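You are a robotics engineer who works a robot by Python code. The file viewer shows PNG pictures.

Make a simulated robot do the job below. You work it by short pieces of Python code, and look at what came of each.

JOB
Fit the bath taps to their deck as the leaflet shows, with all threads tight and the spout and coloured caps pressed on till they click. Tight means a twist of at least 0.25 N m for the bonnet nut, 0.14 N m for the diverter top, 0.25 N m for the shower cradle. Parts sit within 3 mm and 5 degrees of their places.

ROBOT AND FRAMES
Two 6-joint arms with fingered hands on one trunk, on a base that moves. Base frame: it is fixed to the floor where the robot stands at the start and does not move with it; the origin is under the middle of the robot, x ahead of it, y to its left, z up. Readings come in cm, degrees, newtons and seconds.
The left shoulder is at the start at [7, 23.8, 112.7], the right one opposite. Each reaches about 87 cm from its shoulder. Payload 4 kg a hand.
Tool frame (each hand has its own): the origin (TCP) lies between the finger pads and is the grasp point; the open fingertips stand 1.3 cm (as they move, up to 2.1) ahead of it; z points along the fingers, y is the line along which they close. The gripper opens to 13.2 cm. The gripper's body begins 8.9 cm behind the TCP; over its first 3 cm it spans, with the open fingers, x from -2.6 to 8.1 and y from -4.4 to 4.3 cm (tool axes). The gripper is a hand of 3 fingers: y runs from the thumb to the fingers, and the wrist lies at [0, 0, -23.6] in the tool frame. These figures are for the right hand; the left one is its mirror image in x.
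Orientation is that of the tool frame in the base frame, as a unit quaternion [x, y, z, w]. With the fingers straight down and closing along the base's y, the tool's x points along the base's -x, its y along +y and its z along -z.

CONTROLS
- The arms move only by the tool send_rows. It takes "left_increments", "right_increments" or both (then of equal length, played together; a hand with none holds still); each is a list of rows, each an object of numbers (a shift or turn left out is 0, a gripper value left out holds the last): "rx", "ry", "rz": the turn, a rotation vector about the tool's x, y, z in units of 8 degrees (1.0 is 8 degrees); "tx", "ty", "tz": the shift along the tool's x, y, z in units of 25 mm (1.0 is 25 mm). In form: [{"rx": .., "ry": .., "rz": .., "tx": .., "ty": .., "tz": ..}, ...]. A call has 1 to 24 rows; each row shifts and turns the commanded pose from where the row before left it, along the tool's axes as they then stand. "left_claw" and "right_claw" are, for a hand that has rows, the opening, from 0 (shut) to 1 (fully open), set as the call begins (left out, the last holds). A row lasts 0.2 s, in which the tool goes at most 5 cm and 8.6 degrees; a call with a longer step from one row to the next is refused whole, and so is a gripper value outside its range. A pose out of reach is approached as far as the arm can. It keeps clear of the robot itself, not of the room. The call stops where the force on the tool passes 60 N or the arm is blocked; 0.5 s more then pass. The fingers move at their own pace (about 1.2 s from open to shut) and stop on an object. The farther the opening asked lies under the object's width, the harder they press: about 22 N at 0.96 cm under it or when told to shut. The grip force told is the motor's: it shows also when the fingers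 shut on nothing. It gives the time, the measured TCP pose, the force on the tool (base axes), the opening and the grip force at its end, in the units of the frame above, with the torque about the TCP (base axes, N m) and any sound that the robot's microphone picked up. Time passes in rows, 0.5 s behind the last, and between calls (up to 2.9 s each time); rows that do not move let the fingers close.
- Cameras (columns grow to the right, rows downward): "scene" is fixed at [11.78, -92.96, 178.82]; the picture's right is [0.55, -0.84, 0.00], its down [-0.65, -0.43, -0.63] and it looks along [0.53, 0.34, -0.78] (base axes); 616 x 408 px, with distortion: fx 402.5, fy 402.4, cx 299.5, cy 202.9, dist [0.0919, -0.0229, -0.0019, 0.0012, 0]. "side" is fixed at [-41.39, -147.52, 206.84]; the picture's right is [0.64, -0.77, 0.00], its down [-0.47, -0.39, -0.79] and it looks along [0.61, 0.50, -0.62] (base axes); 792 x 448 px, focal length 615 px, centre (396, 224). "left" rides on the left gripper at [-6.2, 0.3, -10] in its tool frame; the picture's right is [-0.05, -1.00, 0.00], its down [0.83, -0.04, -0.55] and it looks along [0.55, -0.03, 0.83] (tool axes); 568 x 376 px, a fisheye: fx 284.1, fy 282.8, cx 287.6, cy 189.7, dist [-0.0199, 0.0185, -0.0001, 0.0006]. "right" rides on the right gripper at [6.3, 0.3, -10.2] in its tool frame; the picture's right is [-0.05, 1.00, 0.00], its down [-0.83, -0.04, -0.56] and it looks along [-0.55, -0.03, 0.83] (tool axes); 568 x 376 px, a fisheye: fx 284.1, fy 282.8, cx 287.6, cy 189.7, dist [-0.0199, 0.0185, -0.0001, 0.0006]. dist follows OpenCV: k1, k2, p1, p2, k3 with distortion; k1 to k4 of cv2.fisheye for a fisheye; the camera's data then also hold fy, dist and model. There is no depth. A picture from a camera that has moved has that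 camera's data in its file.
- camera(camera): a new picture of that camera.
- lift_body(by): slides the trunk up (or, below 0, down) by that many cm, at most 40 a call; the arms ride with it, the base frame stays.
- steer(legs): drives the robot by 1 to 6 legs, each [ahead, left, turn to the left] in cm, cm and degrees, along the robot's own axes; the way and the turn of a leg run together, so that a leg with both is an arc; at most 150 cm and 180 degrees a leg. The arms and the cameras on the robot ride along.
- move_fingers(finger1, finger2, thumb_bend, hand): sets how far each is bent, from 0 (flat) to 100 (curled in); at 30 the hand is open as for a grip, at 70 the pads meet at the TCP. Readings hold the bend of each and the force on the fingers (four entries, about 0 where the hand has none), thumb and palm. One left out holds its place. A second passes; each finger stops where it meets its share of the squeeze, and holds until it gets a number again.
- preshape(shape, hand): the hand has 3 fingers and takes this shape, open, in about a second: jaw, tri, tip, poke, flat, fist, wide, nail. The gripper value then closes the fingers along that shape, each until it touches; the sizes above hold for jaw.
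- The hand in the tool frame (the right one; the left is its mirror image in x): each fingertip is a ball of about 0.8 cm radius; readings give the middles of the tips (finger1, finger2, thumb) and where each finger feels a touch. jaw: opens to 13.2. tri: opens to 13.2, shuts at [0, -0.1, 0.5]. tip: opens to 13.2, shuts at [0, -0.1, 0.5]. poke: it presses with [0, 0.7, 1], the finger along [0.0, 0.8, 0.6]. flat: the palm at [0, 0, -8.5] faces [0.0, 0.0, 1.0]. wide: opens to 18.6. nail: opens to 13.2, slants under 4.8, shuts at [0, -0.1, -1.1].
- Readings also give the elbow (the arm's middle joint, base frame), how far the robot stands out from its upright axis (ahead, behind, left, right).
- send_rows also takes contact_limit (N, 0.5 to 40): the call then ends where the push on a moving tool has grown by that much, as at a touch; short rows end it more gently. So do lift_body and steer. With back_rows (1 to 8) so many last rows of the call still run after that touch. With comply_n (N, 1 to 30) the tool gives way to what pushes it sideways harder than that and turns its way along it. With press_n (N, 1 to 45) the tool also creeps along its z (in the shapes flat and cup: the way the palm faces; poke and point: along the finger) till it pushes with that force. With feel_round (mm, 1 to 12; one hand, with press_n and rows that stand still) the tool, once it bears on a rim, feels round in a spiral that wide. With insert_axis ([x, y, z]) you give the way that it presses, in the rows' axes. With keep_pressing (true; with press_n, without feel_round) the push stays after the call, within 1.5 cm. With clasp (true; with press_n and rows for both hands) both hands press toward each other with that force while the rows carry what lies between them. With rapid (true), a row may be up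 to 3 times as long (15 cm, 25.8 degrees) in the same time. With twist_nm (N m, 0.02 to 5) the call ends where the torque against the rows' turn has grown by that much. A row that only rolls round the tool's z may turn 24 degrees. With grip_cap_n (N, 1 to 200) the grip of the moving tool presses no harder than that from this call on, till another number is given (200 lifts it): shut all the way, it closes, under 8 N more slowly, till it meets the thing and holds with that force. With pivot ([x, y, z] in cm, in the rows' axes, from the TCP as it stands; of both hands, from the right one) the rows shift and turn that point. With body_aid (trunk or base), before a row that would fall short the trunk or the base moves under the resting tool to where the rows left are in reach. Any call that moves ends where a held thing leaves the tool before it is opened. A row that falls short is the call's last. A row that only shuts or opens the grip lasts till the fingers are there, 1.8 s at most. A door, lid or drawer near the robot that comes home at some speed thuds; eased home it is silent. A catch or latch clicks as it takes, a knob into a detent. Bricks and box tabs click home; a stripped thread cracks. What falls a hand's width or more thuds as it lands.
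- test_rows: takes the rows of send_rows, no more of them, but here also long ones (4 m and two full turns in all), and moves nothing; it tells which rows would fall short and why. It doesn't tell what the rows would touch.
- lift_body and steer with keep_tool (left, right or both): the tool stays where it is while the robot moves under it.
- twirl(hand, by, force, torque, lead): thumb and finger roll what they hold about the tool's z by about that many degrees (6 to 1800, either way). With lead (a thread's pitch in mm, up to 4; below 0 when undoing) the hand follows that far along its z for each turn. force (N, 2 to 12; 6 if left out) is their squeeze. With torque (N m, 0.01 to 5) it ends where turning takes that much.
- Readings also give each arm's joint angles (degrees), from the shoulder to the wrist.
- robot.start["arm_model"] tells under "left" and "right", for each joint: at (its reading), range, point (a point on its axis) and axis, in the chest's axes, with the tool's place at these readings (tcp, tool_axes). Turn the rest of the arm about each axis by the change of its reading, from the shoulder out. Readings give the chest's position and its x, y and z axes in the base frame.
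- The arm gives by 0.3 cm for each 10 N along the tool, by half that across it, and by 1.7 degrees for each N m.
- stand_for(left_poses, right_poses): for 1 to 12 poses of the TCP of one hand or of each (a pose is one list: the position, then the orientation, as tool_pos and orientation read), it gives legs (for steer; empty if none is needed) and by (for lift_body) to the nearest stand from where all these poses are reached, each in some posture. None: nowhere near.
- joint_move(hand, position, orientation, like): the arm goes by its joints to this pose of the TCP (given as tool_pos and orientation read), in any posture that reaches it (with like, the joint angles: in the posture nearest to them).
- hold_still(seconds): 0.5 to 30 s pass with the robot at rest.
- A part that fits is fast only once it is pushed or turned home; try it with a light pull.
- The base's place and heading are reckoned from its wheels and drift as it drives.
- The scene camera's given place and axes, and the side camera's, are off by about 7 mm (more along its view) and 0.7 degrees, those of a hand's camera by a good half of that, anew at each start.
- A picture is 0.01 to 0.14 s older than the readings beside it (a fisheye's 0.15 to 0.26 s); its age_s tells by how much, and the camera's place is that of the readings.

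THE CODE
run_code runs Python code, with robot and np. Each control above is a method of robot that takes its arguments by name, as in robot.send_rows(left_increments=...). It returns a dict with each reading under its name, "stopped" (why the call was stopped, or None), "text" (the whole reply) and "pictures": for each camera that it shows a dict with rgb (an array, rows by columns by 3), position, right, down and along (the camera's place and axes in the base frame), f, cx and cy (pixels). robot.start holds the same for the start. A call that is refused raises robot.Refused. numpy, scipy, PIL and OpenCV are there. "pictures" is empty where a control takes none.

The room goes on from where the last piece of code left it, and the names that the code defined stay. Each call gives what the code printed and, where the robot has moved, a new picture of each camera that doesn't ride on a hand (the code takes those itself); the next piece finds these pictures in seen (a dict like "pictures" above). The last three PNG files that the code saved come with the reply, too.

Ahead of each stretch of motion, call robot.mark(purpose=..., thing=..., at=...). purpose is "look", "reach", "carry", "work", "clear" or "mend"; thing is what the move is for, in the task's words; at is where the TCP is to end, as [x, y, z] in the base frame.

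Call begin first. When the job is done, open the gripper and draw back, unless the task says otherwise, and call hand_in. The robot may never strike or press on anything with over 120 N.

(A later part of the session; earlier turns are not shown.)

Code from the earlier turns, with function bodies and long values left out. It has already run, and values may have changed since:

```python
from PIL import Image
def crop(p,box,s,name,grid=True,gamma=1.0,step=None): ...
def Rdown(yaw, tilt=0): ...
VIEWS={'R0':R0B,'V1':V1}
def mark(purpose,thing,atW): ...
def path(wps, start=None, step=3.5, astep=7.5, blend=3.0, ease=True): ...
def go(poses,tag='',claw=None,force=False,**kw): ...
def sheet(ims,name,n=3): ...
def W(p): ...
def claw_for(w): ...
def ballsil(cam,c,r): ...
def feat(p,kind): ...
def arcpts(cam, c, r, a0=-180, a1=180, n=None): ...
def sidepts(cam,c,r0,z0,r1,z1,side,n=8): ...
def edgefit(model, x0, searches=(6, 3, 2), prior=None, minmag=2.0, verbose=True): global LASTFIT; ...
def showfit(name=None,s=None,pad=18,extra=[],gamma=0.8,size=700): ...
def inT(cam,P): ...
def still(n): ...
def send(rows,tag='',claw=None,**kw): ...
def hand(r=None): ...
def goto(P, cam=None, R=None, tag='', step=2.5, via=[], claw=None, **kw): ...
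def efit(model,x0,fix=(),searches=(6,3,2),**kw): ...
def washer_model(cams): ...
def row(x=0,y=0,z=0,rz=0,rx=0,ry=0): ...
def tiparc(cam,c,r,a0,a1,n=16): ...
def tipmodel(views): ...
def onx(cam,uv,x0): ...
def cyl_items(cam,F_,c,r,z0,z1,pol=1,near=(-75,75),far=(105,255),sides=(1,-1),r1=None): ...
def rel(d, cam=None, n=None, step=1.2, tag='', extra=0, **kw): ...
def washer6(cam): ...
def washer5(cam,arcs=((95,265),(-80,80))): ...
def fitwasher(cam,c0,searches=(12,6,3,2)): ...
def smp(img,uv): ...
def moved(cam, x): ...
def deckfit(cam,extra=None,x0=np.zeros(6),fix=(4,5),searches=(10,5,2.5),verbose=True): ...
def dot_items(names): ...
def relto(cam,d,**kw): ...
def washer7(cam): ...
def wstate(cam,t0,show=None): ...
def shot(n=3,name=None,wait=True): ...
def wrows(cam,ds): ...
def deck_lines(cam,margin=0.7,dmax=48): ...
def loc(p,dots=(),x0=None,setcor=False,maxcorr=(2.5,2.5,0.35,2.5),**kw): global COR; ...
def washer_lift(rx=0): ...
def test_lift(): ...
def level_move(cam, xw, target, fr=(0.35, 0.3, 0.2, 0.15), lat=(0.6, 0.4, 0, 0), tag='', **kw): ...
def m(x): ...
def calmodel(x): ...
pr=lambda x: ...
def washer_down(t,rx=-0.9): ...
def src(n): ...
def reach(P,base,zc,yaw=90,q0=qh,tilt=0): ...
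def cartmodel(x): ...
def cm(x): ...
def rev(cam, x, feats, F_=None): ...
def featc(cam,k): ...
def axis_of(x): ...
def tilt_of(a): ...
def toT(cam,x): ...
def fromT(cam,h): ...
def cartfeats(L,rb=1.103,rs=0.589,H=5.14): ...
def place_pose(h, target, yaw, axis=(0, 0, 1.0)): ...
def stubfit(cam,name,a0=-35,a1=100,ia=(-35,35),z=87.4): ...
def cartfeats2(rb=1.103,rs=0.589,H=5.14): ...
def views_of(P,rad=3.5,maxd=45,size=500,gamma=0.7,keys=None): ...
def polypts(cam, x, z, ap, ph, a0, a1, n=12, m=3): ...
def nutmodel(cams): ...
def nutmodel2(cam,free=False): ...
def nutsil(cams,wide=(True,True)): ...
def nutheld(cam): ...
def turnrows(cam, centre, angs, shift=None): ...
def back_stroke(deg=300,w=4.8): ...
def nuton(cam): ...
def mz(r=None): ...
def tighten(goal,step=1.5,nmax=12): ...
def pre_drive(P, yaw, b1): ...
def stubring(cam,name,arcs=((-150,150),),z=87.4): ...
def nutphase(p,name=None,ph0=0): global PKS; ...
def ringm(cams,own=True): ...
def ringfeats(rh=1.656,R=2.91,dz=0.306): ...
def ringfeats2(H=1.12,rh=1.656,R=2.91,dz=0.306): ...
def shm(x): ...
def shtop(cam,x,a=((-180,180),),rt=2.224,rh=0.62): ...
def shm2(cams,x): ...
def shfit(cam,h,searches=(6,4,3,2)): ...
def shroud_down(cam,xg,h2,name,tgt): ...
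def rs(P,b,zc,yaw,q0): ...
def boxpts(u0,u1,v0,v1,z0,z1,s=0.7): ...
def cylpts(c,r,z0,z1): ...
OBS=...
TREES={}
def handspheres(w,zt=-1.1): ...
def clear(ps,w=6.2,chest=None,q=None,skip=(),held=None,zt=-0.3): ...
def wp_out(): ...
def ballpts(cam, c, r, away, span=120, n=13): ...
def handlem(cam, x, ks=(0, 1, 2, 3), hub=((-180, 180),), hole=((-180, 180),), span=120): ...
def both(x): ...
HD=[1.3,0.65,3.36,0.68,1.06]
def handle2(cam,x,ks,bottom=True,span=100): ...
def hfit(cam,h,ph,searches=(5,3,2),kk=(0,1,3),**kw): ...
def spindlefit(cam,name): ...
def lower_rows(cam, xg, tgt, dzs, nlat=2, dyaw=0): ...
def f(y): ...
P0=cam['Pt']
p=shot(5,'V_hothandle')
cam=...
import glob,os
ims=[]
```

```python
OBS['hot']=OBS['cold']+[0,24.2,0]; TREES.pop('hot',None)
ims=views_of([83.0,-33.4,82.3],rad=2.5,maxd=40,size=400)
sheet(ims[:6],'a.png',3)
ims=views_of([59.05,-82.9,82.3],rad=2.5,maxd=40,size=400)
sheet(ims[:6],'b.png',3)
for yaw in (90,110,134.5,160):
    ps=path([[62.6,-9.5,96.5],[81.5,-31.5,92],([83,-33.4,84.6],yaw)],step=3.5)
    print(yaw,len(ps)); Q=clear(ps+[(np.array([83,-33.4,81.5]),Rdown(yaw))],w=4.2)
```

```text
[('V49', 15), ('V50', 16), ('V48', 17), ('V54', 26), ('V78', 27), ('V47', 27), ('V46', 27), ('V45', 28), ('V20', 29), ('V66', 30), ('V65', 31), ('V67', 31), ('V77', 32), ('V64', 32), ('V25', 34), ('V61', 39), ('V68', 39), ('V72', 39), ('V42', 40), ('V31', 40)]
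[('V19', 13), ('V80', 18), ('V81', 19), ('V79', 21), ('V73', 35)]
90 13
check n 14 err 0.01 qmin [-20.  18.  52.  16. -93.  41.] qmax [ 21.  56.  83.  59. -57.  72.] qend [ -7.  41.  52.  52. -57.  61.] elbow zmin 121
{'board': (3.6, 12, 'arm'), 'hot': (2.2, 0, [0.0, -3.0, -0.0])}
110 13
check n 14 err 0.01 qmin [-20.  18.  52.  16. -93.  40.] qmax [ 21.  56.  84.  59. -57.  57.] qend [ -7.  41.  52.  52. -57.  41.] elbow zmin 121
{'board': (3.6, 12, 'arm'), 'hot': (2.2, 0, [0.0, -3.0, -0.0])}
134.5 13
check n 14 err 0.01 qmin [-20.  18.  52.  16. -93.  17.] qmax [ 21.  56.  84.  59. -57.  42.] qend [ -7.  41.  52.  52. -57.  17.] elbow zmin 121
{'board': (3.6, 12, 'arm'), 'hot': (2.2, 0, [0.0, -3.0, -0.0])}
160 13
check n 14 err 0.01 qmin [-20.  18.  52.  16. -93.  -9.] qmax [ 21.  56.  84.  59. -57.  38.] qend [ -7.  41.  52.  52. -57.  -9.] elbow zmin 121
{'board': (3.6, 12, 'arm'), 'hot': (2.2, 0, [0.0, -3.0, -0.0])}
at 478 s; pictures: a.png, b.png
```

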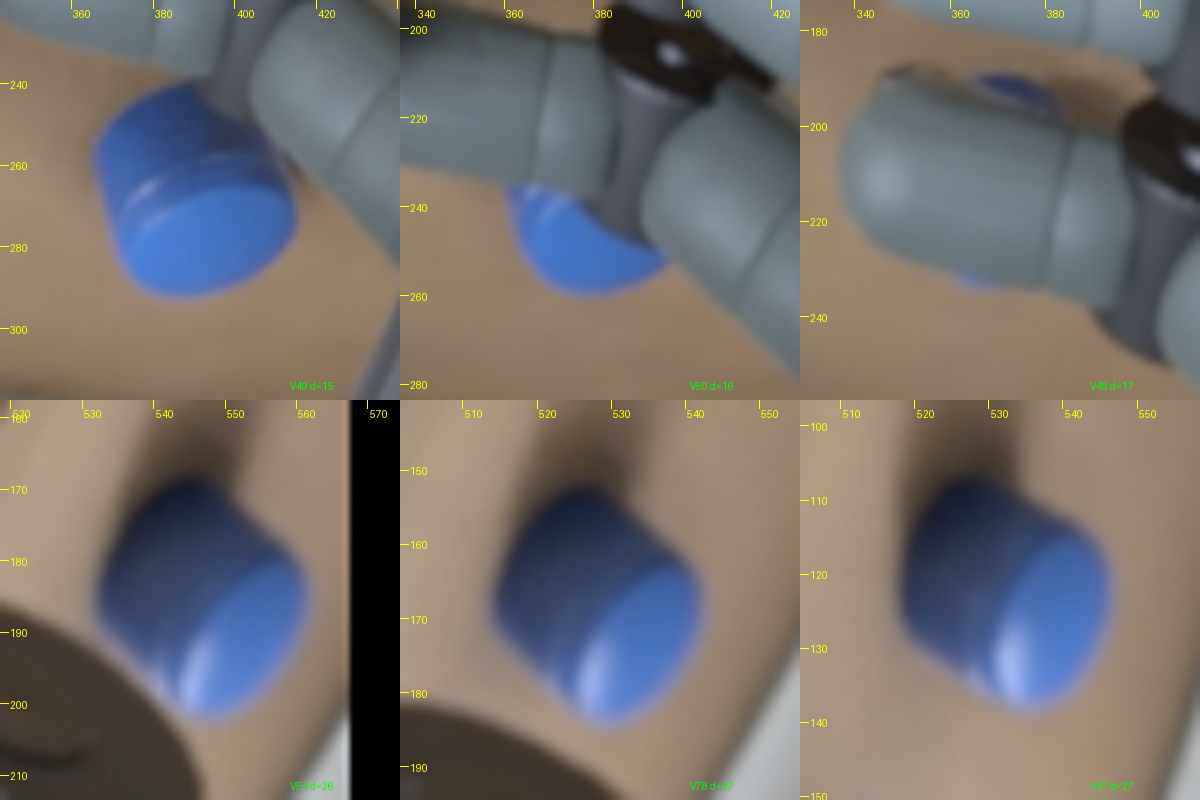

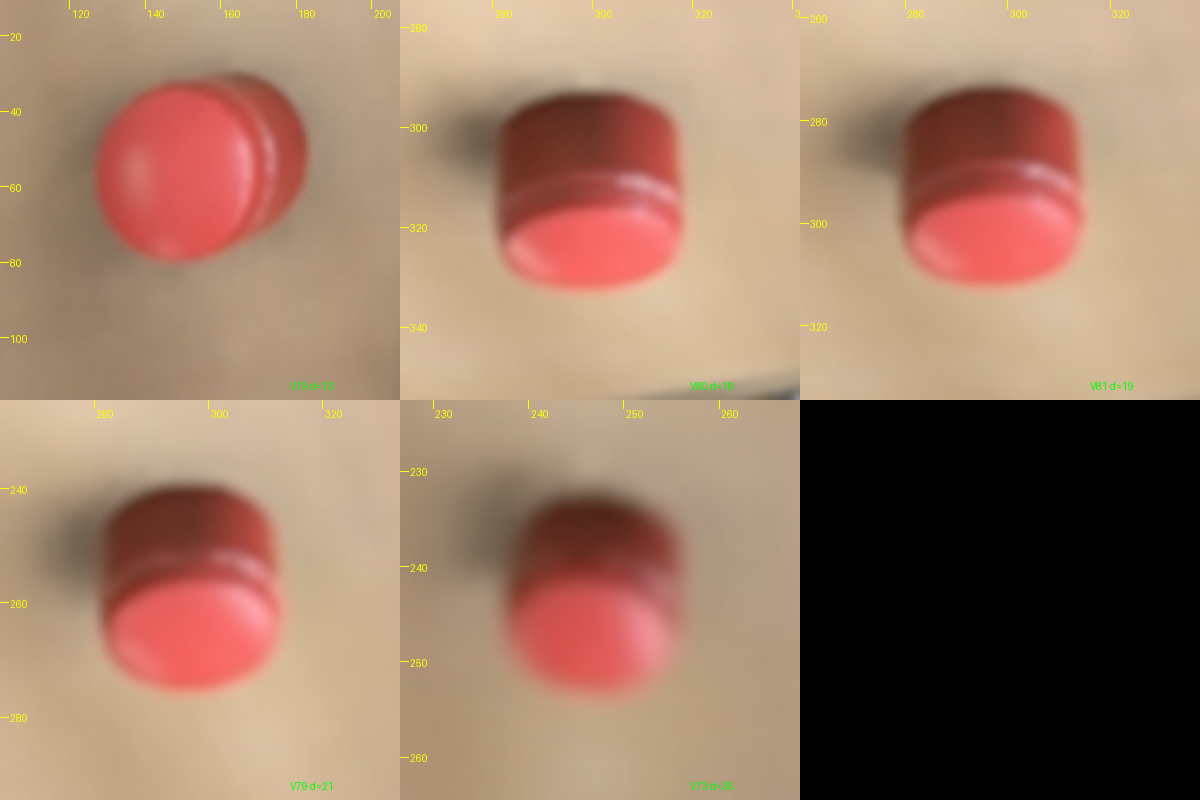

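```python
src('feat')
def capm(cam,x,col='r',g=None):
    # x: bottom centre, tilts, r, straight height, top r, height
    r,h1,rt,h=x[5:9] if g is None else g
    F=cam['rgb']
    return rev(cam,x,[('a',0,r,-70,70),('s',0.15,r,h1-0.1,r,1),('s',0.15,r,h1-0.1,r,-1),('a',h,rt,-180,180)])
res=[]
for k in ['V80','V81','V79','V19']:
    c=W(VIEWS[k])
    x=efit(lambda x:capm(c,x),[59.05,-82.9,81.25,0,0,1.12,1.5,0.97,1.95],fix=[2,3,4,6],searches=(6,4,2)); res+=showfit(size=450)
sheet(res,'a.png',2)
```

```text
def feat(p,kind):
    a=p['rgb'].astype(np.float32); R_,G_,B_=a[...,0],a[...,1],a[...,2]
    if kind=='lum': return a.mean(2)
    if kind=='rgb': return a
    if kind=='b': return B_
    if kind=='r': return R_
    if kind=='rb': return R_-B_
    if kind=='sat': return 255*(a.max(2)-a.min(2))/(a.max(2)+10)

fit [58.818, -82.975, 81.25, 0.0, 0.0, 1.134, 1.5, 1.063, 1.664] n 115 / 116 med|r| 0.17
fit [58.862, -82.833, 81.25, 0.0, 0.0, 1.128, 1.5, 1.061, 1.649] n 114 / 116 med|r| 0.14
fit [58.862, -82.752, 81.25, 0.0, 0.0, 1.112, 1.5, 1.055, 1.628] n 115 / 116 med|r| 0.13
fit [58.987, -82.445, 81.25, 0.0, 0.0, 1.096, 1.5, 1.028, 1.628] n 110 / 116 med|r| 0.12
at 478 s; pictures: a.png
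```

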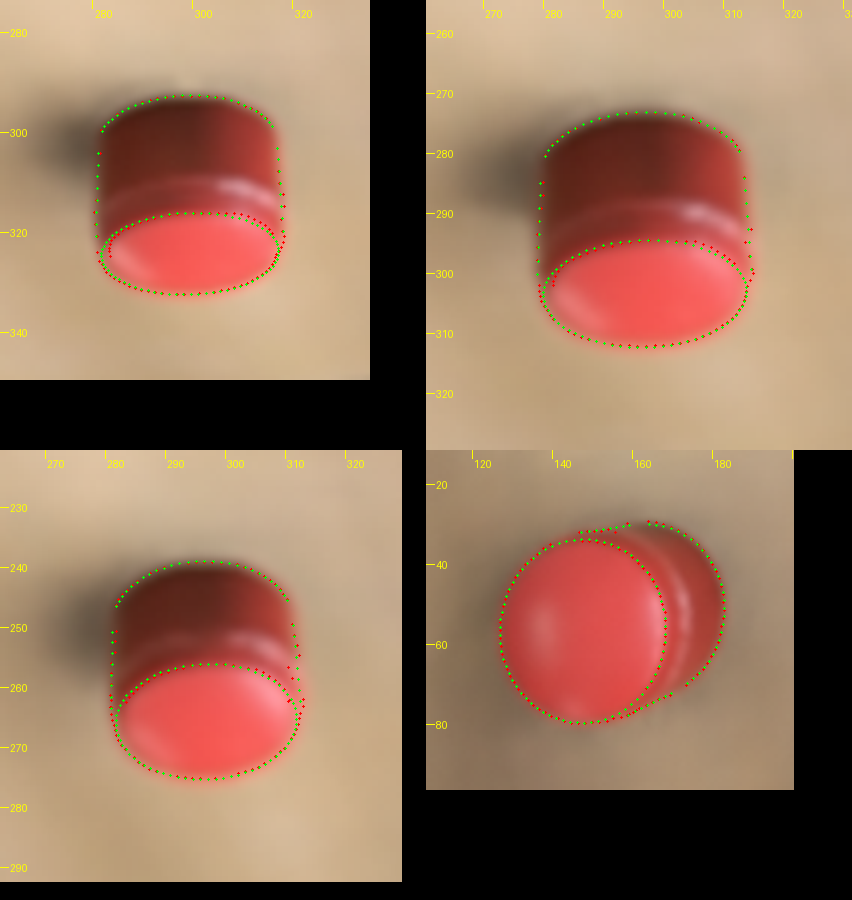

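```python
CAPG=[1.105,1.35,1.04,1.62]
mark('reach','blue cap',[83.0,-33.4,81.3])
ps=path([[62.6,-9.5,96.5],[81.5,-31.5,92],([83,-33.4,84.3],134.5)],step=3.5)
r=go(ps,'to blue cap',claw=claw_for(4.2)); hand()
p=shot(4,'Vblue'); cam=W(p)
x=efit(lambda x:capm(cam,x),[83.0,-33.4,81.25,0,0]+CAPG,fix=[2,3,4,5,6,7,8],searches=(10,6,4,2))
x2=efit(lambda x:capm(cam,x),x,fix=[2,3,4,6],searches=(3,2))
showfit('a.png'); crop(p,(0,0,568,376),2,'b.png',gamma=0.8); print(cam['Pt'],inT(cam,x[:3]))
```

```text
to blue cap t481.5 P [ 82.86 -33.43  84.14] yaw 134.2 tilt 0.4 F [ 0.66  0.39 -0.2 ] M [ 0.01  0.01 -0.04] w 4.22 gf 0.0 q [-12, 46, 0, 62, 55, -59, 22] base [ 23.99 -62.03  90.2 ] zc 148.2 STOP: None
    right joints allow a turn about the tool's z of : [150.0, -190.0]
    stops so far : 1
   tips [[1.22, 2.88, -1.15], [-1.17, 2.9, -1.15], [-0.07, -2.97, -1.12]] bend [61.0, 61.0, 44.0] ff [0.1, 0.0, 0.1, 0.0, 0.0, 0.0]
tool at picture differs by [ 0.37 -0.16 -0.01]
fit [82.822, -33.416, 81.25, 0.0, 0.0, 1.105, 1.35, 1.04, 1.62] n 109 / 116 med|r| 0.46
fit [82.787, -33.366, 81.25, 0.0, 0.0, 1.129, 1.35, 1.029, 1.754] n 113 / 116 med|r| 0.16
[ 82.93 -33.39  84.06] [ 0.05 -0.08  2.81]
at 482 s; pictures: scene, side, a.png, b.png
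```

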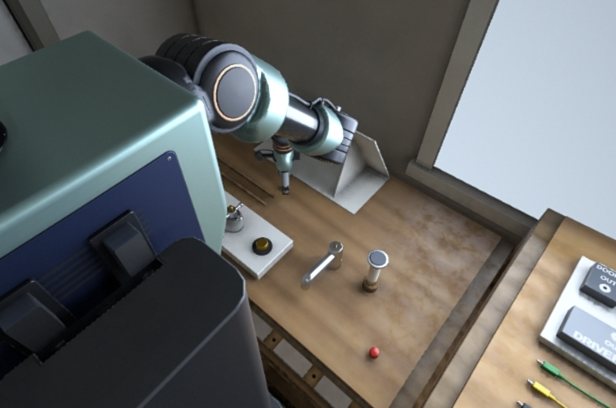

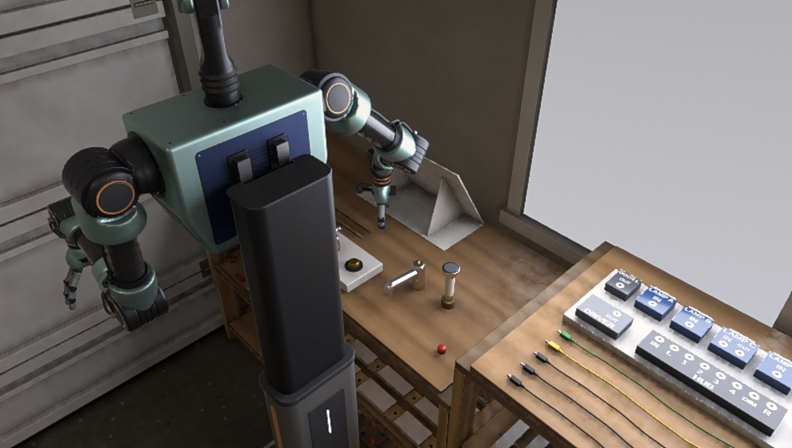

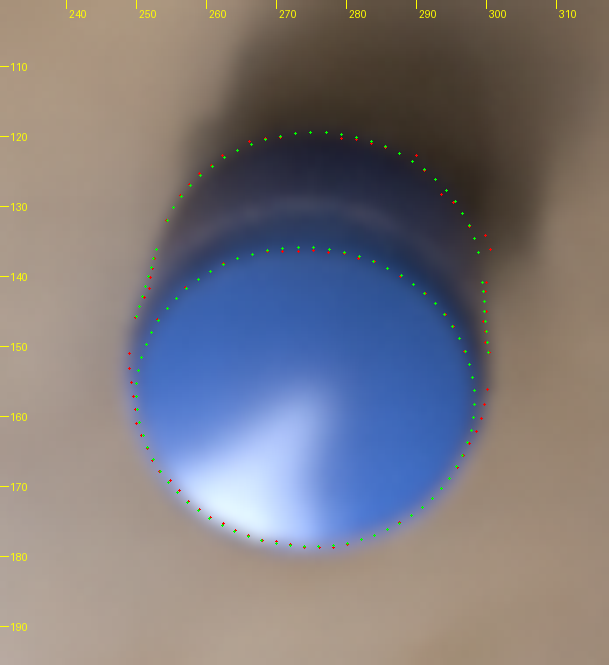

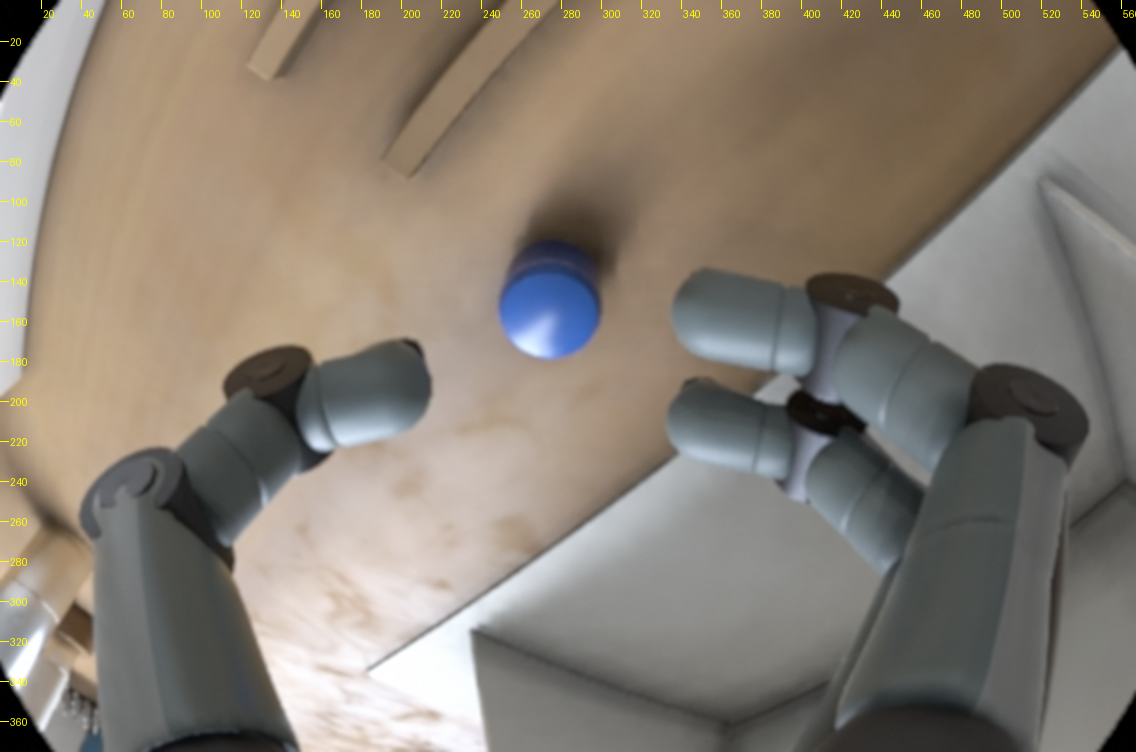

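```python
tgt=np.array([x[0],x[1],81.25])-cam['Rt']@[0,0.03,0]
d=tgt-cam['Pt']; print(d)
r=send(wrows(cam,[[d[0]/2,d[1]/2,-0.9],[d[0]/2,d[1]/2,-0.9],[0,0,-0.5],[0,0,-0.3],[0,0,-0.2]]),'down',contact_limit=2.5); hand()
p=shot(2,wait=False); cam=W(p); print(cam['Pt'])
x=efit(lambda x:capm(cam,x),np.r_[x[:5],CAPG],fix=[3,4,5,6,7,8],searches=(6,4,2)); print(inT(cam,x[:3]))
crop(p,(150,80,420,300),4,'b.png',gamma=0.8)
```

```text
[-0.13 -0.05 -2.81]
down t483.8 P [ 82.94 -33.44  81.37] yaw 134.2 tilt 0.3 F [ 0.86 -0.39  0.3 ] M [ 0.   -0.02  0.01] w 4.22 gf 0.0 q [-7, 41, 0, 53, 52, -57, 17] base [ 23.99 -62.03  90.3 ] zc 148.2 STOP: None
    right joints allow a turn about the tool's z of : [150.0, -190.0]
    stops so far : 1
   tips [[1.22, 2.88, -1.15], [-1.17, 2.9, -1.15], [-0.07, -2.97, -1.12]] bend [61.0, 61.0, 44.0] ff [0.1, 0.0, 0.0, 0.1, 0.0, 0.0]
[ 82.97 -33.5   81.39]
fit [82.907, -33.408, 81.49, 0.0, 0.0, 1.105, 1.35, 1.04, 1.62] n 113 / 116 med|r| 0.34
[ 0.11  0.02 -0.1 ]
at 484 s; pictures: scene, side, b.png
```

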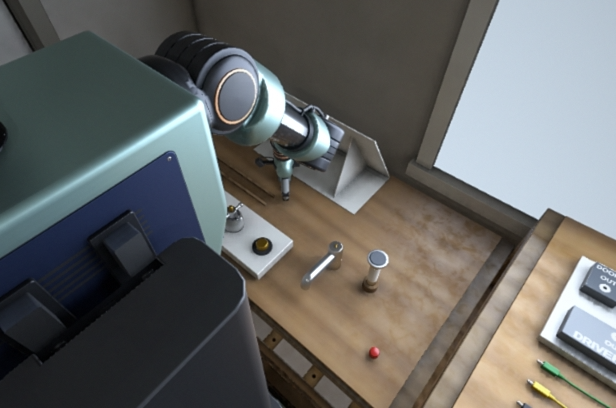

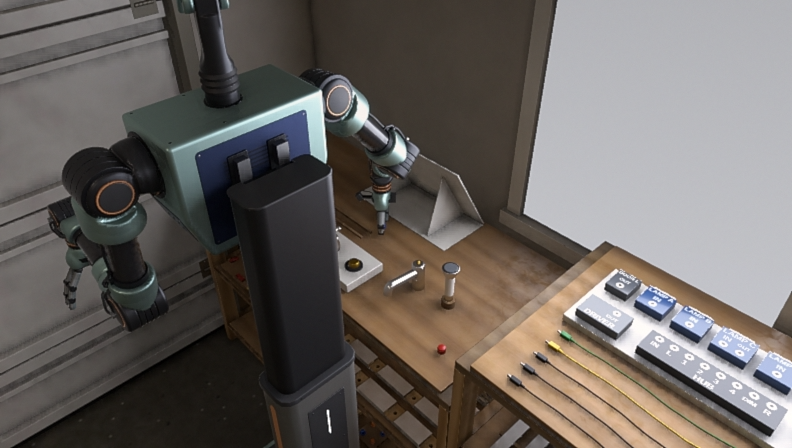

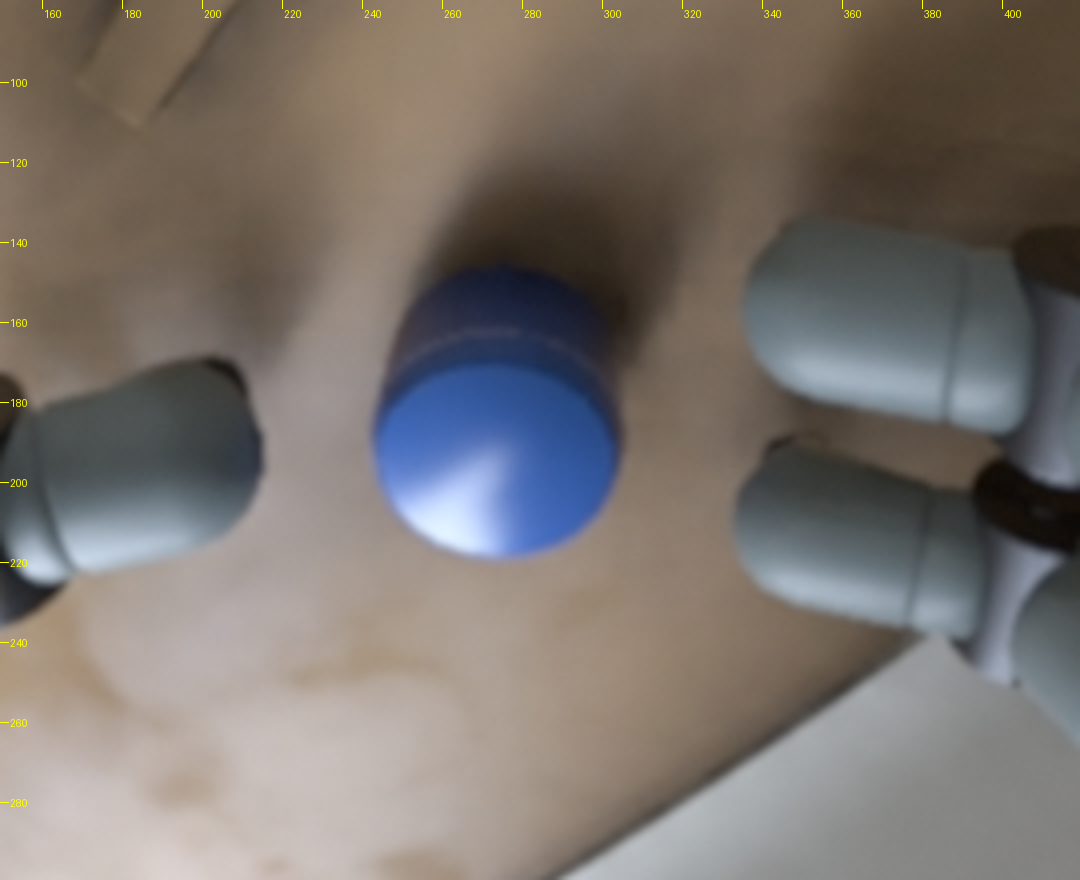

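```python
r=send([row(x=0.04,z=0.1),row(z=0.08)],'down',contact_limit=2.0)
r=send(still(6),'pinch',claw=0,grip_cap_n=7); hand()
p=shot(3,wait=False); cam=W(p); print(cam['Pt'])
x=efit(lambda x:rev(cam,x,[('a',0,1.105,-40,40),('a',1.66,1.03,-180,180)]),x[:5],fix=[3,4],searches=(6,4,2)); print(inT(cam,x[:3]))
showfit('a.png'); crop(p,(150,80,420,300),4,'b.png',gamma=0.8)
```

```text
down t484.6 P [ 82.78 -33.5   81.23] yaw 134.2 tilt 0.5 F [ 0.32 -0.16 -0.9 ] M [ 0.   -0.01  0.03] w 4.22 gf 0.1 q [-7, 41, 0, 52, 52, -57, 17] base [ 23.99 -62.03  90.2 ] zc 148.2 STOP: None
    right joints allow a turn about the tool's z of : [150.0, -190.0]
    stops so far : 1
pinch t486.9 P [ 82.81 -33.45  81.24] yaw 134.2 tilt 0.3 F [-0.08  0.6   0.  ] M [-0.    0.01 -0.02] w 1.39 gf 6.4 q [-7, 41, 0, 52, 52, -57, 17] base [ 23.99 -62.03  90.3 ] zc 148.2 STOP: None
    left_mean force : [-0.04, 0.06, 0.08]
    right_mean force : [0.09, -0.05, -0.13]
    right_touch : [[0.68, 0.81, -0.65], [-0.71, 0.79, -0.85], [0.0, -1.26, -1.23]]
    right joints allow a turn about the tool's z of : [150.0, -190.0]
    stops so far : 1
   tips [[1.13, 1.4, -1.1], [-1.19, 1.32, -1.05], [0.03, -1.84, -1.21]] bend [72.0, 72.0, 53.0] ff [3.4, 2.8, 0.0, 0.1, 6.1, 0.1]
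[ 82.84 -33.44  81.18]
fit [82.739, -33.319, 81.581, 0.0, 0.0] n 85 / 88 med|r| 0.28
[ 0.15  0.01 -0.4 ]
at 487 s; pictures: scene, side, a.png, b.png
```

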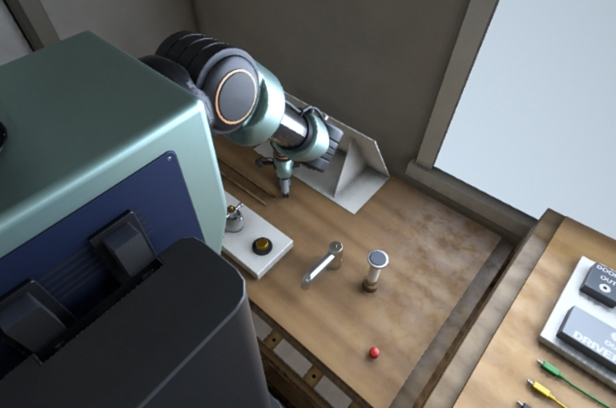

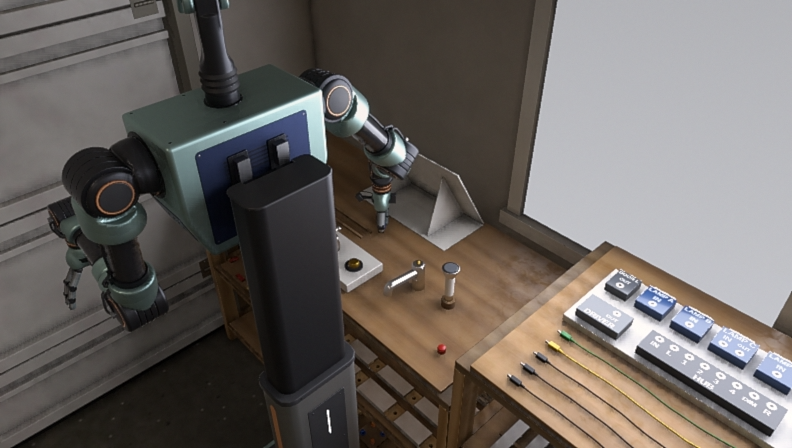

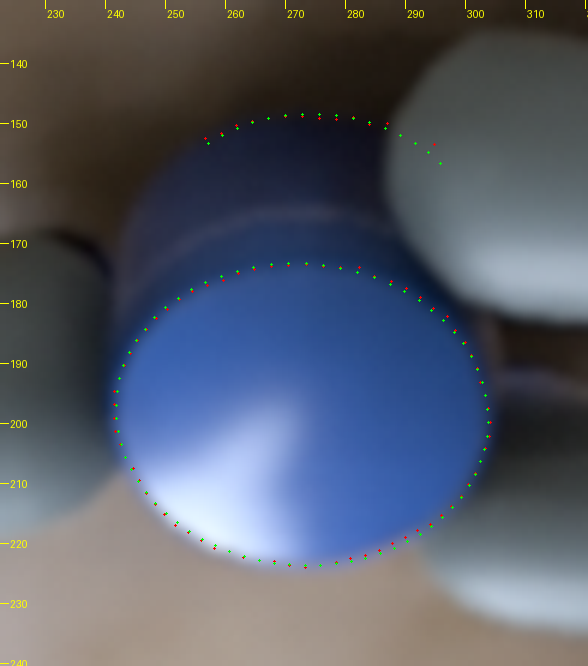

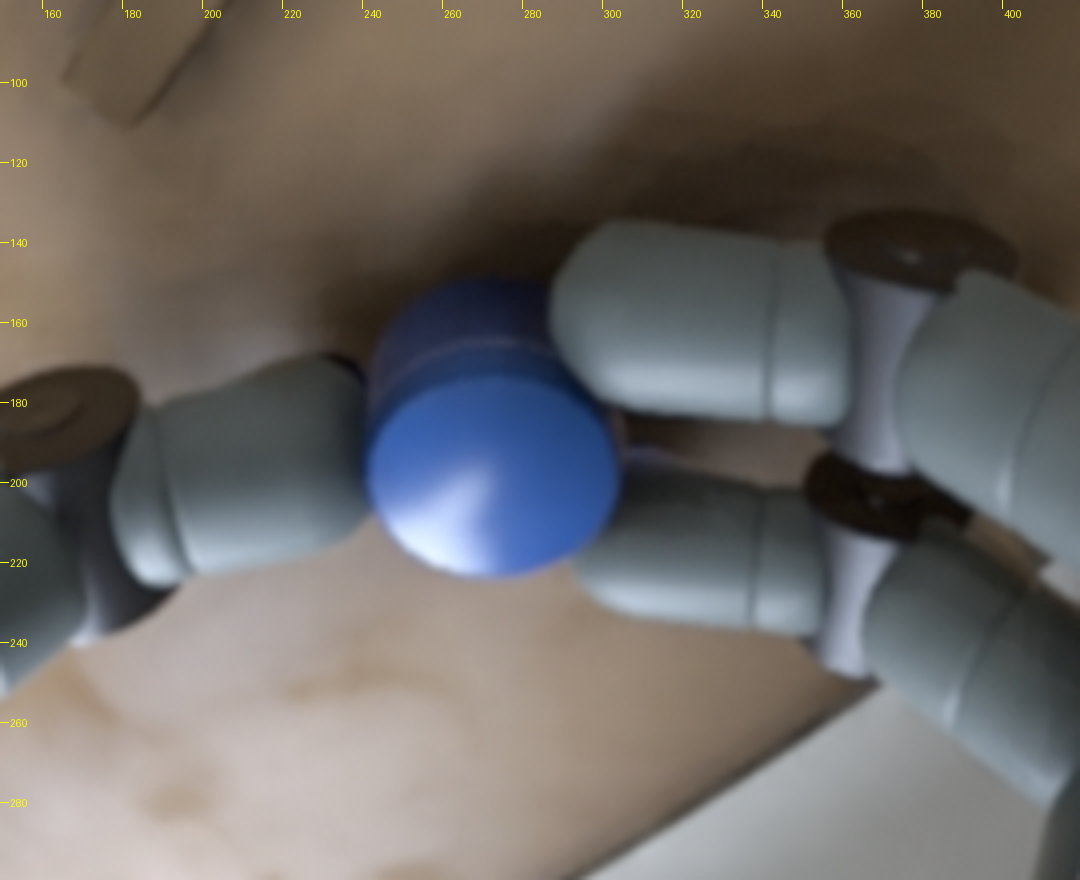

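```python
xb=efit(lambda x:rev(cam,x,[('a',0,x[5],-40,40),('a',x[7],x[6],-180,180)]),[x[0],x[1],81.25,0,0,1.13,1.05,1.7],fix=[2,3,4,5],searches=(6,4,2)); print(inT(cam,xb[:3]))
CAPH=xb[5:8].copy(); hcap0=toT(cam,xb); VIEWS['Vblueheld']=p
def capheld(cam,h0,fix=(2,)):
    x0=fromT(cam,h0)
    return efit(lambda x:rev(cam,x,[('a',0,CAPH[0],-35,45),('a',CAPH[2],CAPH[1],-180,180)]),x0,fix=list(fix),searches=(4,3,2))
mark('carry','blue cap',[61.83,-33.25,91.7])
P0=cam['Pt']
ps=path([P0+[0,0,4],[72,-33.3,96.5],[63.5,-33.3,96.5],([61.85,-33.25,95.3],134.3)],step=3.2)
Q=clear(ps,w=2.2)
r=go(ps,'to cold'); hand()
p=shot(4,'Vbluehover'); crop(p,(0,0,568,376),2,'b.png',gamma=0.8)
cam=loc(p,('cold',)); showfit('a.png')
```

```text
fit [82.846, -33.465, 81.25, 0.0, 0.0, 1.13, 1.063, 1.742] n 85 / 88 med|r| 0.28
[-0.03 -0.01 -0.07]
check n 11 err 0.01 qmin [-36.  42.  57.  37. -82.  20.] qmax [ -9.  66. 116.  58. -58.  66.] qend [-28.  42. 115.  37. -82.  63.] elbow zmin 125
{'board': (3.8, 0, 'arm'), 'cold': (1.9, 10, [0.0, -2.0, -0.0])}
to cold t489.7 P [ 61.92 -33.21  95.39] yaw 134.4 tilt 0.2 F [ 0.68  0.19 -0.1 ] M [ 0.02 -0.02  0.03] w 1.33 gf 7.4 q [-28, 42, 0, 116, 37, -82, 63] base [ 23.99 -62.03  90.3 ] zc 148.2 STOP: None
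    right_touch : [[0.68, 0.73, -0.83], [-0.64, 0.8, -0.8], [0.08, -1.31, -1.19]]
    right joints allow a turn about the tool's z of : [110.0, -230.0]
    stops so far : 1
   tips [[1.13, 1.4, -1.1], [-1.19, 1.32, -1.05], [0.02, -1.79, -1.14]] bend [72.0, 72.0, 53.0] ff [3.1, 3.4, 0.0, 0.1, 5.7, 0.0]
fit [0.124, 0.025, 0.038, 0.075, 0.0, 0.0] n 163 / 163 med|r| 0.10
   TCP true [ 61.99 -33.22  95.45] corr [0.12 0.02 0.04 0.07]
at 490 s; pictures: scene, side, b.png, a.png
```

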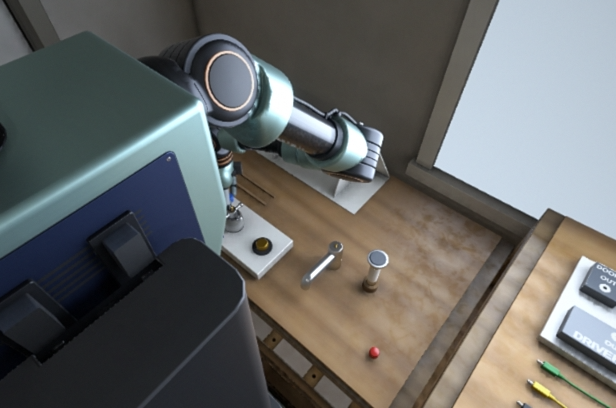

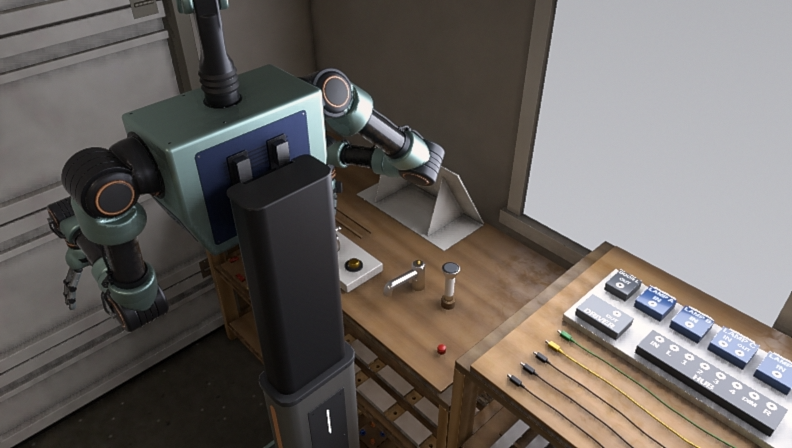

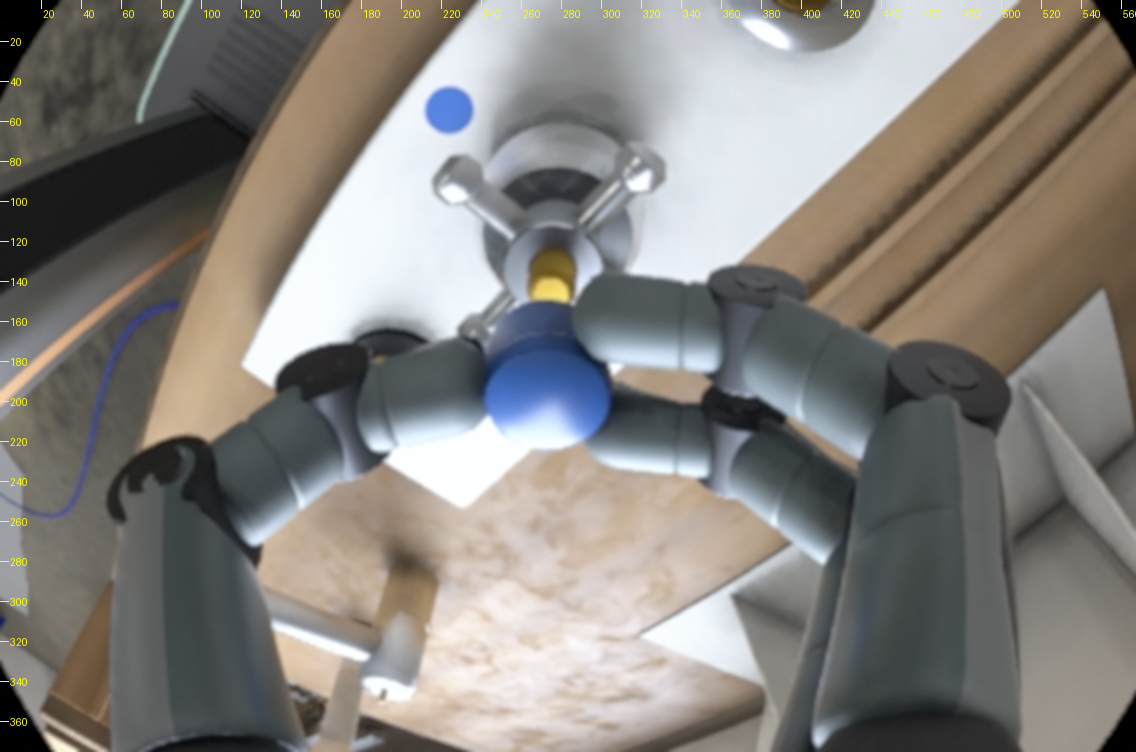

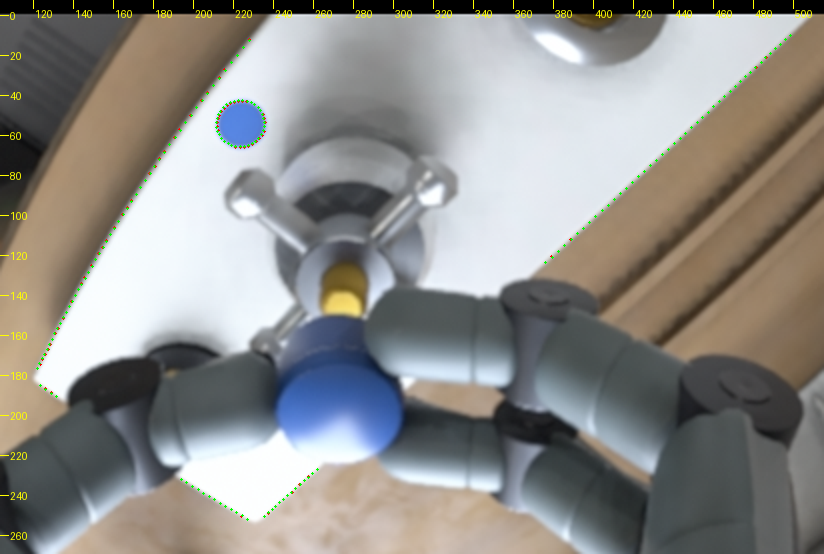

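```python
xg=capheld(cam,hcap0); ims=showfit(size=600); print('in tool',toT(cam,xg))
def tipfit(cam,c0):
    return efit(lambda s:rev(cam,s,[('a',0,0.46,-110,110,'lum',-1),('s',-1.1,0.589,-0.3,0.589,1,'rb',-1),('s',-1.1,0.589,-0.3,0.589,-1,'rb',-1),('a',-1.36,0.6,-70,70,'rb',-1)]),[c0[0],c0[1],93.0,0,0],fix=[2,3,4],searches=(4,3,2))
xs=tipfit(cam,[61.83,-33.25]); ims+=showfit(size=600); sheet(ims,'a.png',2)
```

```text
fit [61.981, -33.32, 95.52, -1.672, 1.642] n 85 / 88 med|r| 0.21
in tool (array([-0.07, -0.08, -0.07]), array([ 0.  ,  0.04, -1.  ]))
fit [61.913, -33.318, 93.0, 0.0, 0.0] n 88 / 88 med|r| 0.60
at 490 s; pictures: a.png
```

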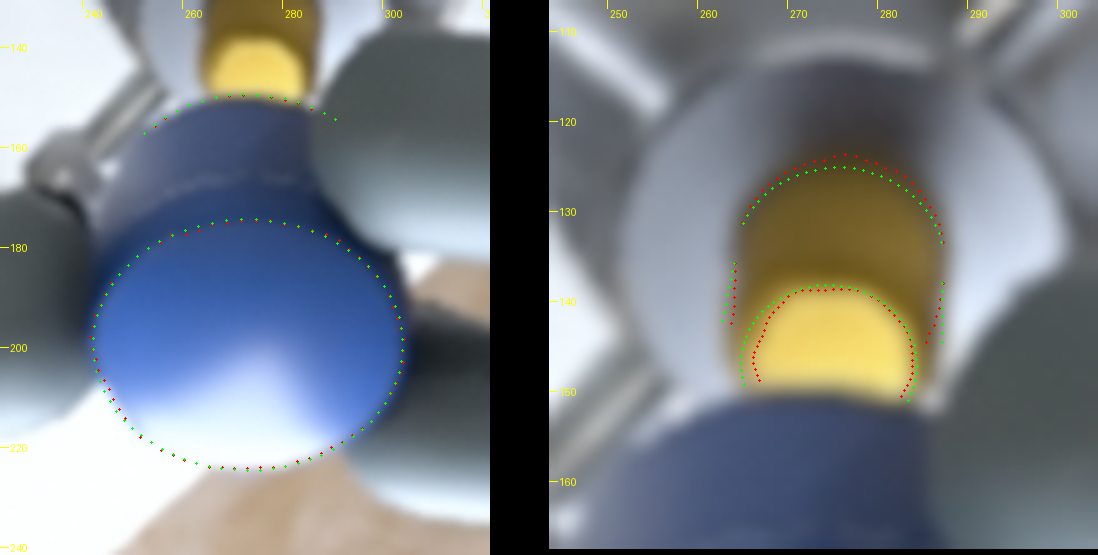

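```python
xg2=np.r_[cam['Pt']+cam['Rt']@[-0.06,-0.04,-0.07],0,0]
rows=lower_rows(cam,xg2,[61.89,-33.3],[0.7,0.7,0.6,0.4,0.3,0.25,0.25,0.25,0.25,0.2,0.15],nlat=2)
r=send(rows,'lower',contact_limit=3.5); hand()
p=shot(3,wait=False); crop(p,(150,60,420,280),4,'b.png',gamma=0.8)
cam=loc(p,('cold',)); xg=capheld(cam,hcap0,fix=(3,4)); print(toT(cam,xg))
```

```text
lower t493.1 P [ 61.68 -33.16  91.67] yaw 134.4 tilt 0.3 F [ 0.73 -0.21  1.  ] M [0.03 0.02 0.01] w 1.33 gf 7.0 q [-26, 35, 0, 109, 32, -80, 57] base [ 23.99 -62.03  90.2 ] zc 148.1 STOP: stopped in row 11 (right hand): the force on the tool changed by as much as was asked; the commanded pose now lies on the row's line, as far along as the tool got
    right_touch : [[0.72, 0.75, -0.75], [-0.69, 0.84, -0.6], [0.12, -1.23, -1.23]]
    right joints allow a turn about the tool's z of : [110.0, -220.0]
    stops so far : 1
    stopped in row 11 (right hand) : the force on the tool changed by as much as was asked; the commanded pose now lies on the row's line, as far along as the tool got
   tips [[1.13, 1.4, -1.1], [-1.19, 1.32, -1.05], [0.07, -1.86, -1.23]] bend [73.0, 72.0, 54.0] ff [4.4, 4.8, 0.0, 0.0, 6.1, 0.0]
fit [0.08, -0.061, 0.063, 0.034, 0.0, 0.0] n 171 / 171 med|r| 0.19
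   TCP true [ 61.88 -33.19  91.7 ] corr [ 0.08 -0.06  0.06  0.03]
fit [61.903, -33.265, 91.824, 0.002, -0.181] n 85 / 88 med|r| 0.31
(array([-0.08, -0.04, -0.12]), array([ 0.  , -0.01, -1.  ]))
at 493 s; pictures: scene, side, b.png
```

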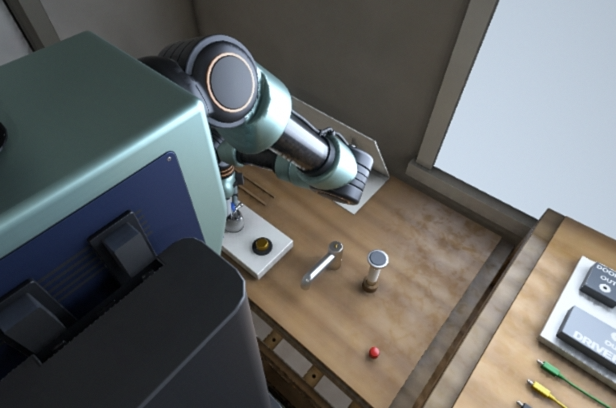

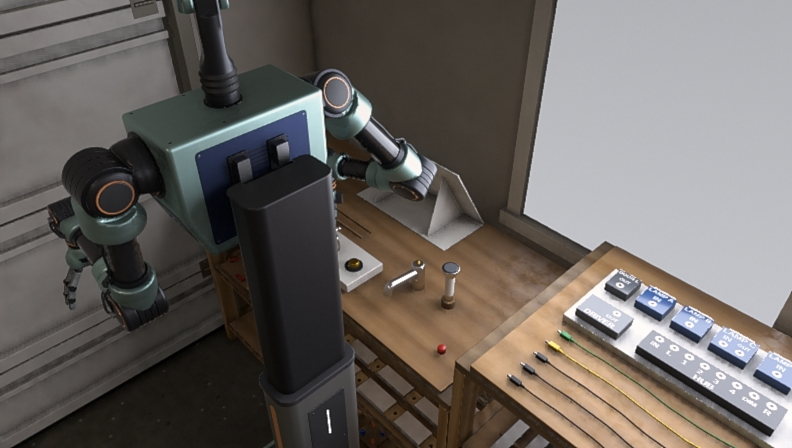

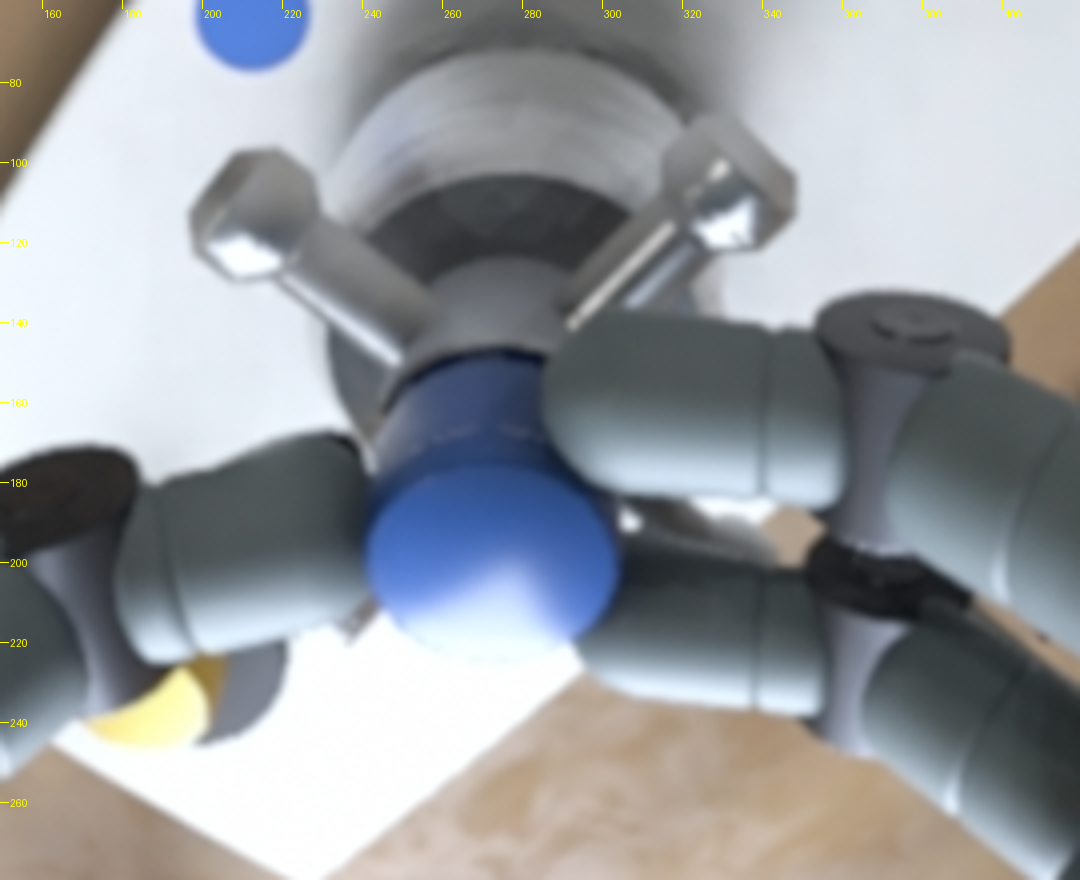

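```python
mark('work','blue cap',[61.88,-33.25,91.5])
r=send(still(3),'firm',claw=0,grip_cap_n=200); hand()
r=send(still(6),'press',press_n=14); hand()
p=shot(3,wait=False); crop(p,(150,60,420,280),4,'b.png',gamma=0.8)
cam=loc(p,('cold',)); xg=capheld(cam,hcap0,fix=(3,4)); print(toT(cam,xg))
```

```text
firm t493.9 P [ 61.7  -33.13  91.69] yaw 134.4 tilt 0.3 F [ 0.45 -0.35  2.1 ] M [ 0.05  0.02 -0.04] w 1.23 gf 21.7 q [-26, 35, 0, 109, 32, -80, 57] base [ 23.99 -62.03  90.3 ] zc 148.1 STOP: None
    left_mean force : [0.12, 0.13, 0.14]
    right_mean force : [1.3, 0.31, 1.57]
    right_touch : [[0.7, 0.76, -0.59], [-0.7, 0.78, -0.45], [0.09, -1.23, -0.82]]
    right joints allow a turn about the tool's z of : [110.0, -220.0]
    stops so far : 1
   tips [[1.24, 1.23, -1.17], [-1.19, 1.32, -1.05], [-0.04, -1.85, -1.19]] bend [73.0, 72.0, 54.0] ff [9.9, 11.9, 0.0, 0.0, 18.2, 0.1]
press t495.3 P [ 61.75 -33.07  91.36] yaw 134.4 tilt 0.1 F [ 3.76 -0.22 12.4 ] M [ 0.01 -0.03 -0.01] w 1.34 gf 22.5 q [-26, 35, 0, 109, 31, -80, 56] base [ 24.   -62.02  90.2 ] zc 148.3 STOP: None
    left_mean force : [0.24, 0.12, 0.07]
    right_mean force : [4.04, -0.78, 10.3]
    right_touch : [[0.71, 0.73, -0.61], [-0.69, 0.79, -0.47], [0.12, -1.13, -0.89]]
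    right joints allow a turn about the tool's z of : [110.0, -220.0]
    heard : snap
    stops so far : 1
   tips [[1.16, 1.13, -1.21], [-1.17, 1.3, -1.11], [-0.04, -1.85, -1.19]] bend [73.0, 73.0, 54.0] ff [13.4, 17.0, 0.1, 0.1, 22.0, 0.1]
fit [0.131, -0.014, 0.072, 0.01, 0.0, 0.0] n 172 / 172 med|r| 0.19
   TCP true [ 61.95 -33.15  91.47] corr [ 0.13 -0.01  0.07  0.01]
fit [61.973, -33.245, 91.652, 0.307, -0.465] n 81 / 88 med|r| 0.35
(array([-0.08, -0.05, -0.18]), array([ 0.  , -0.01, -1.  ]))
at 495 s; pictures: scene, side, b.png
```

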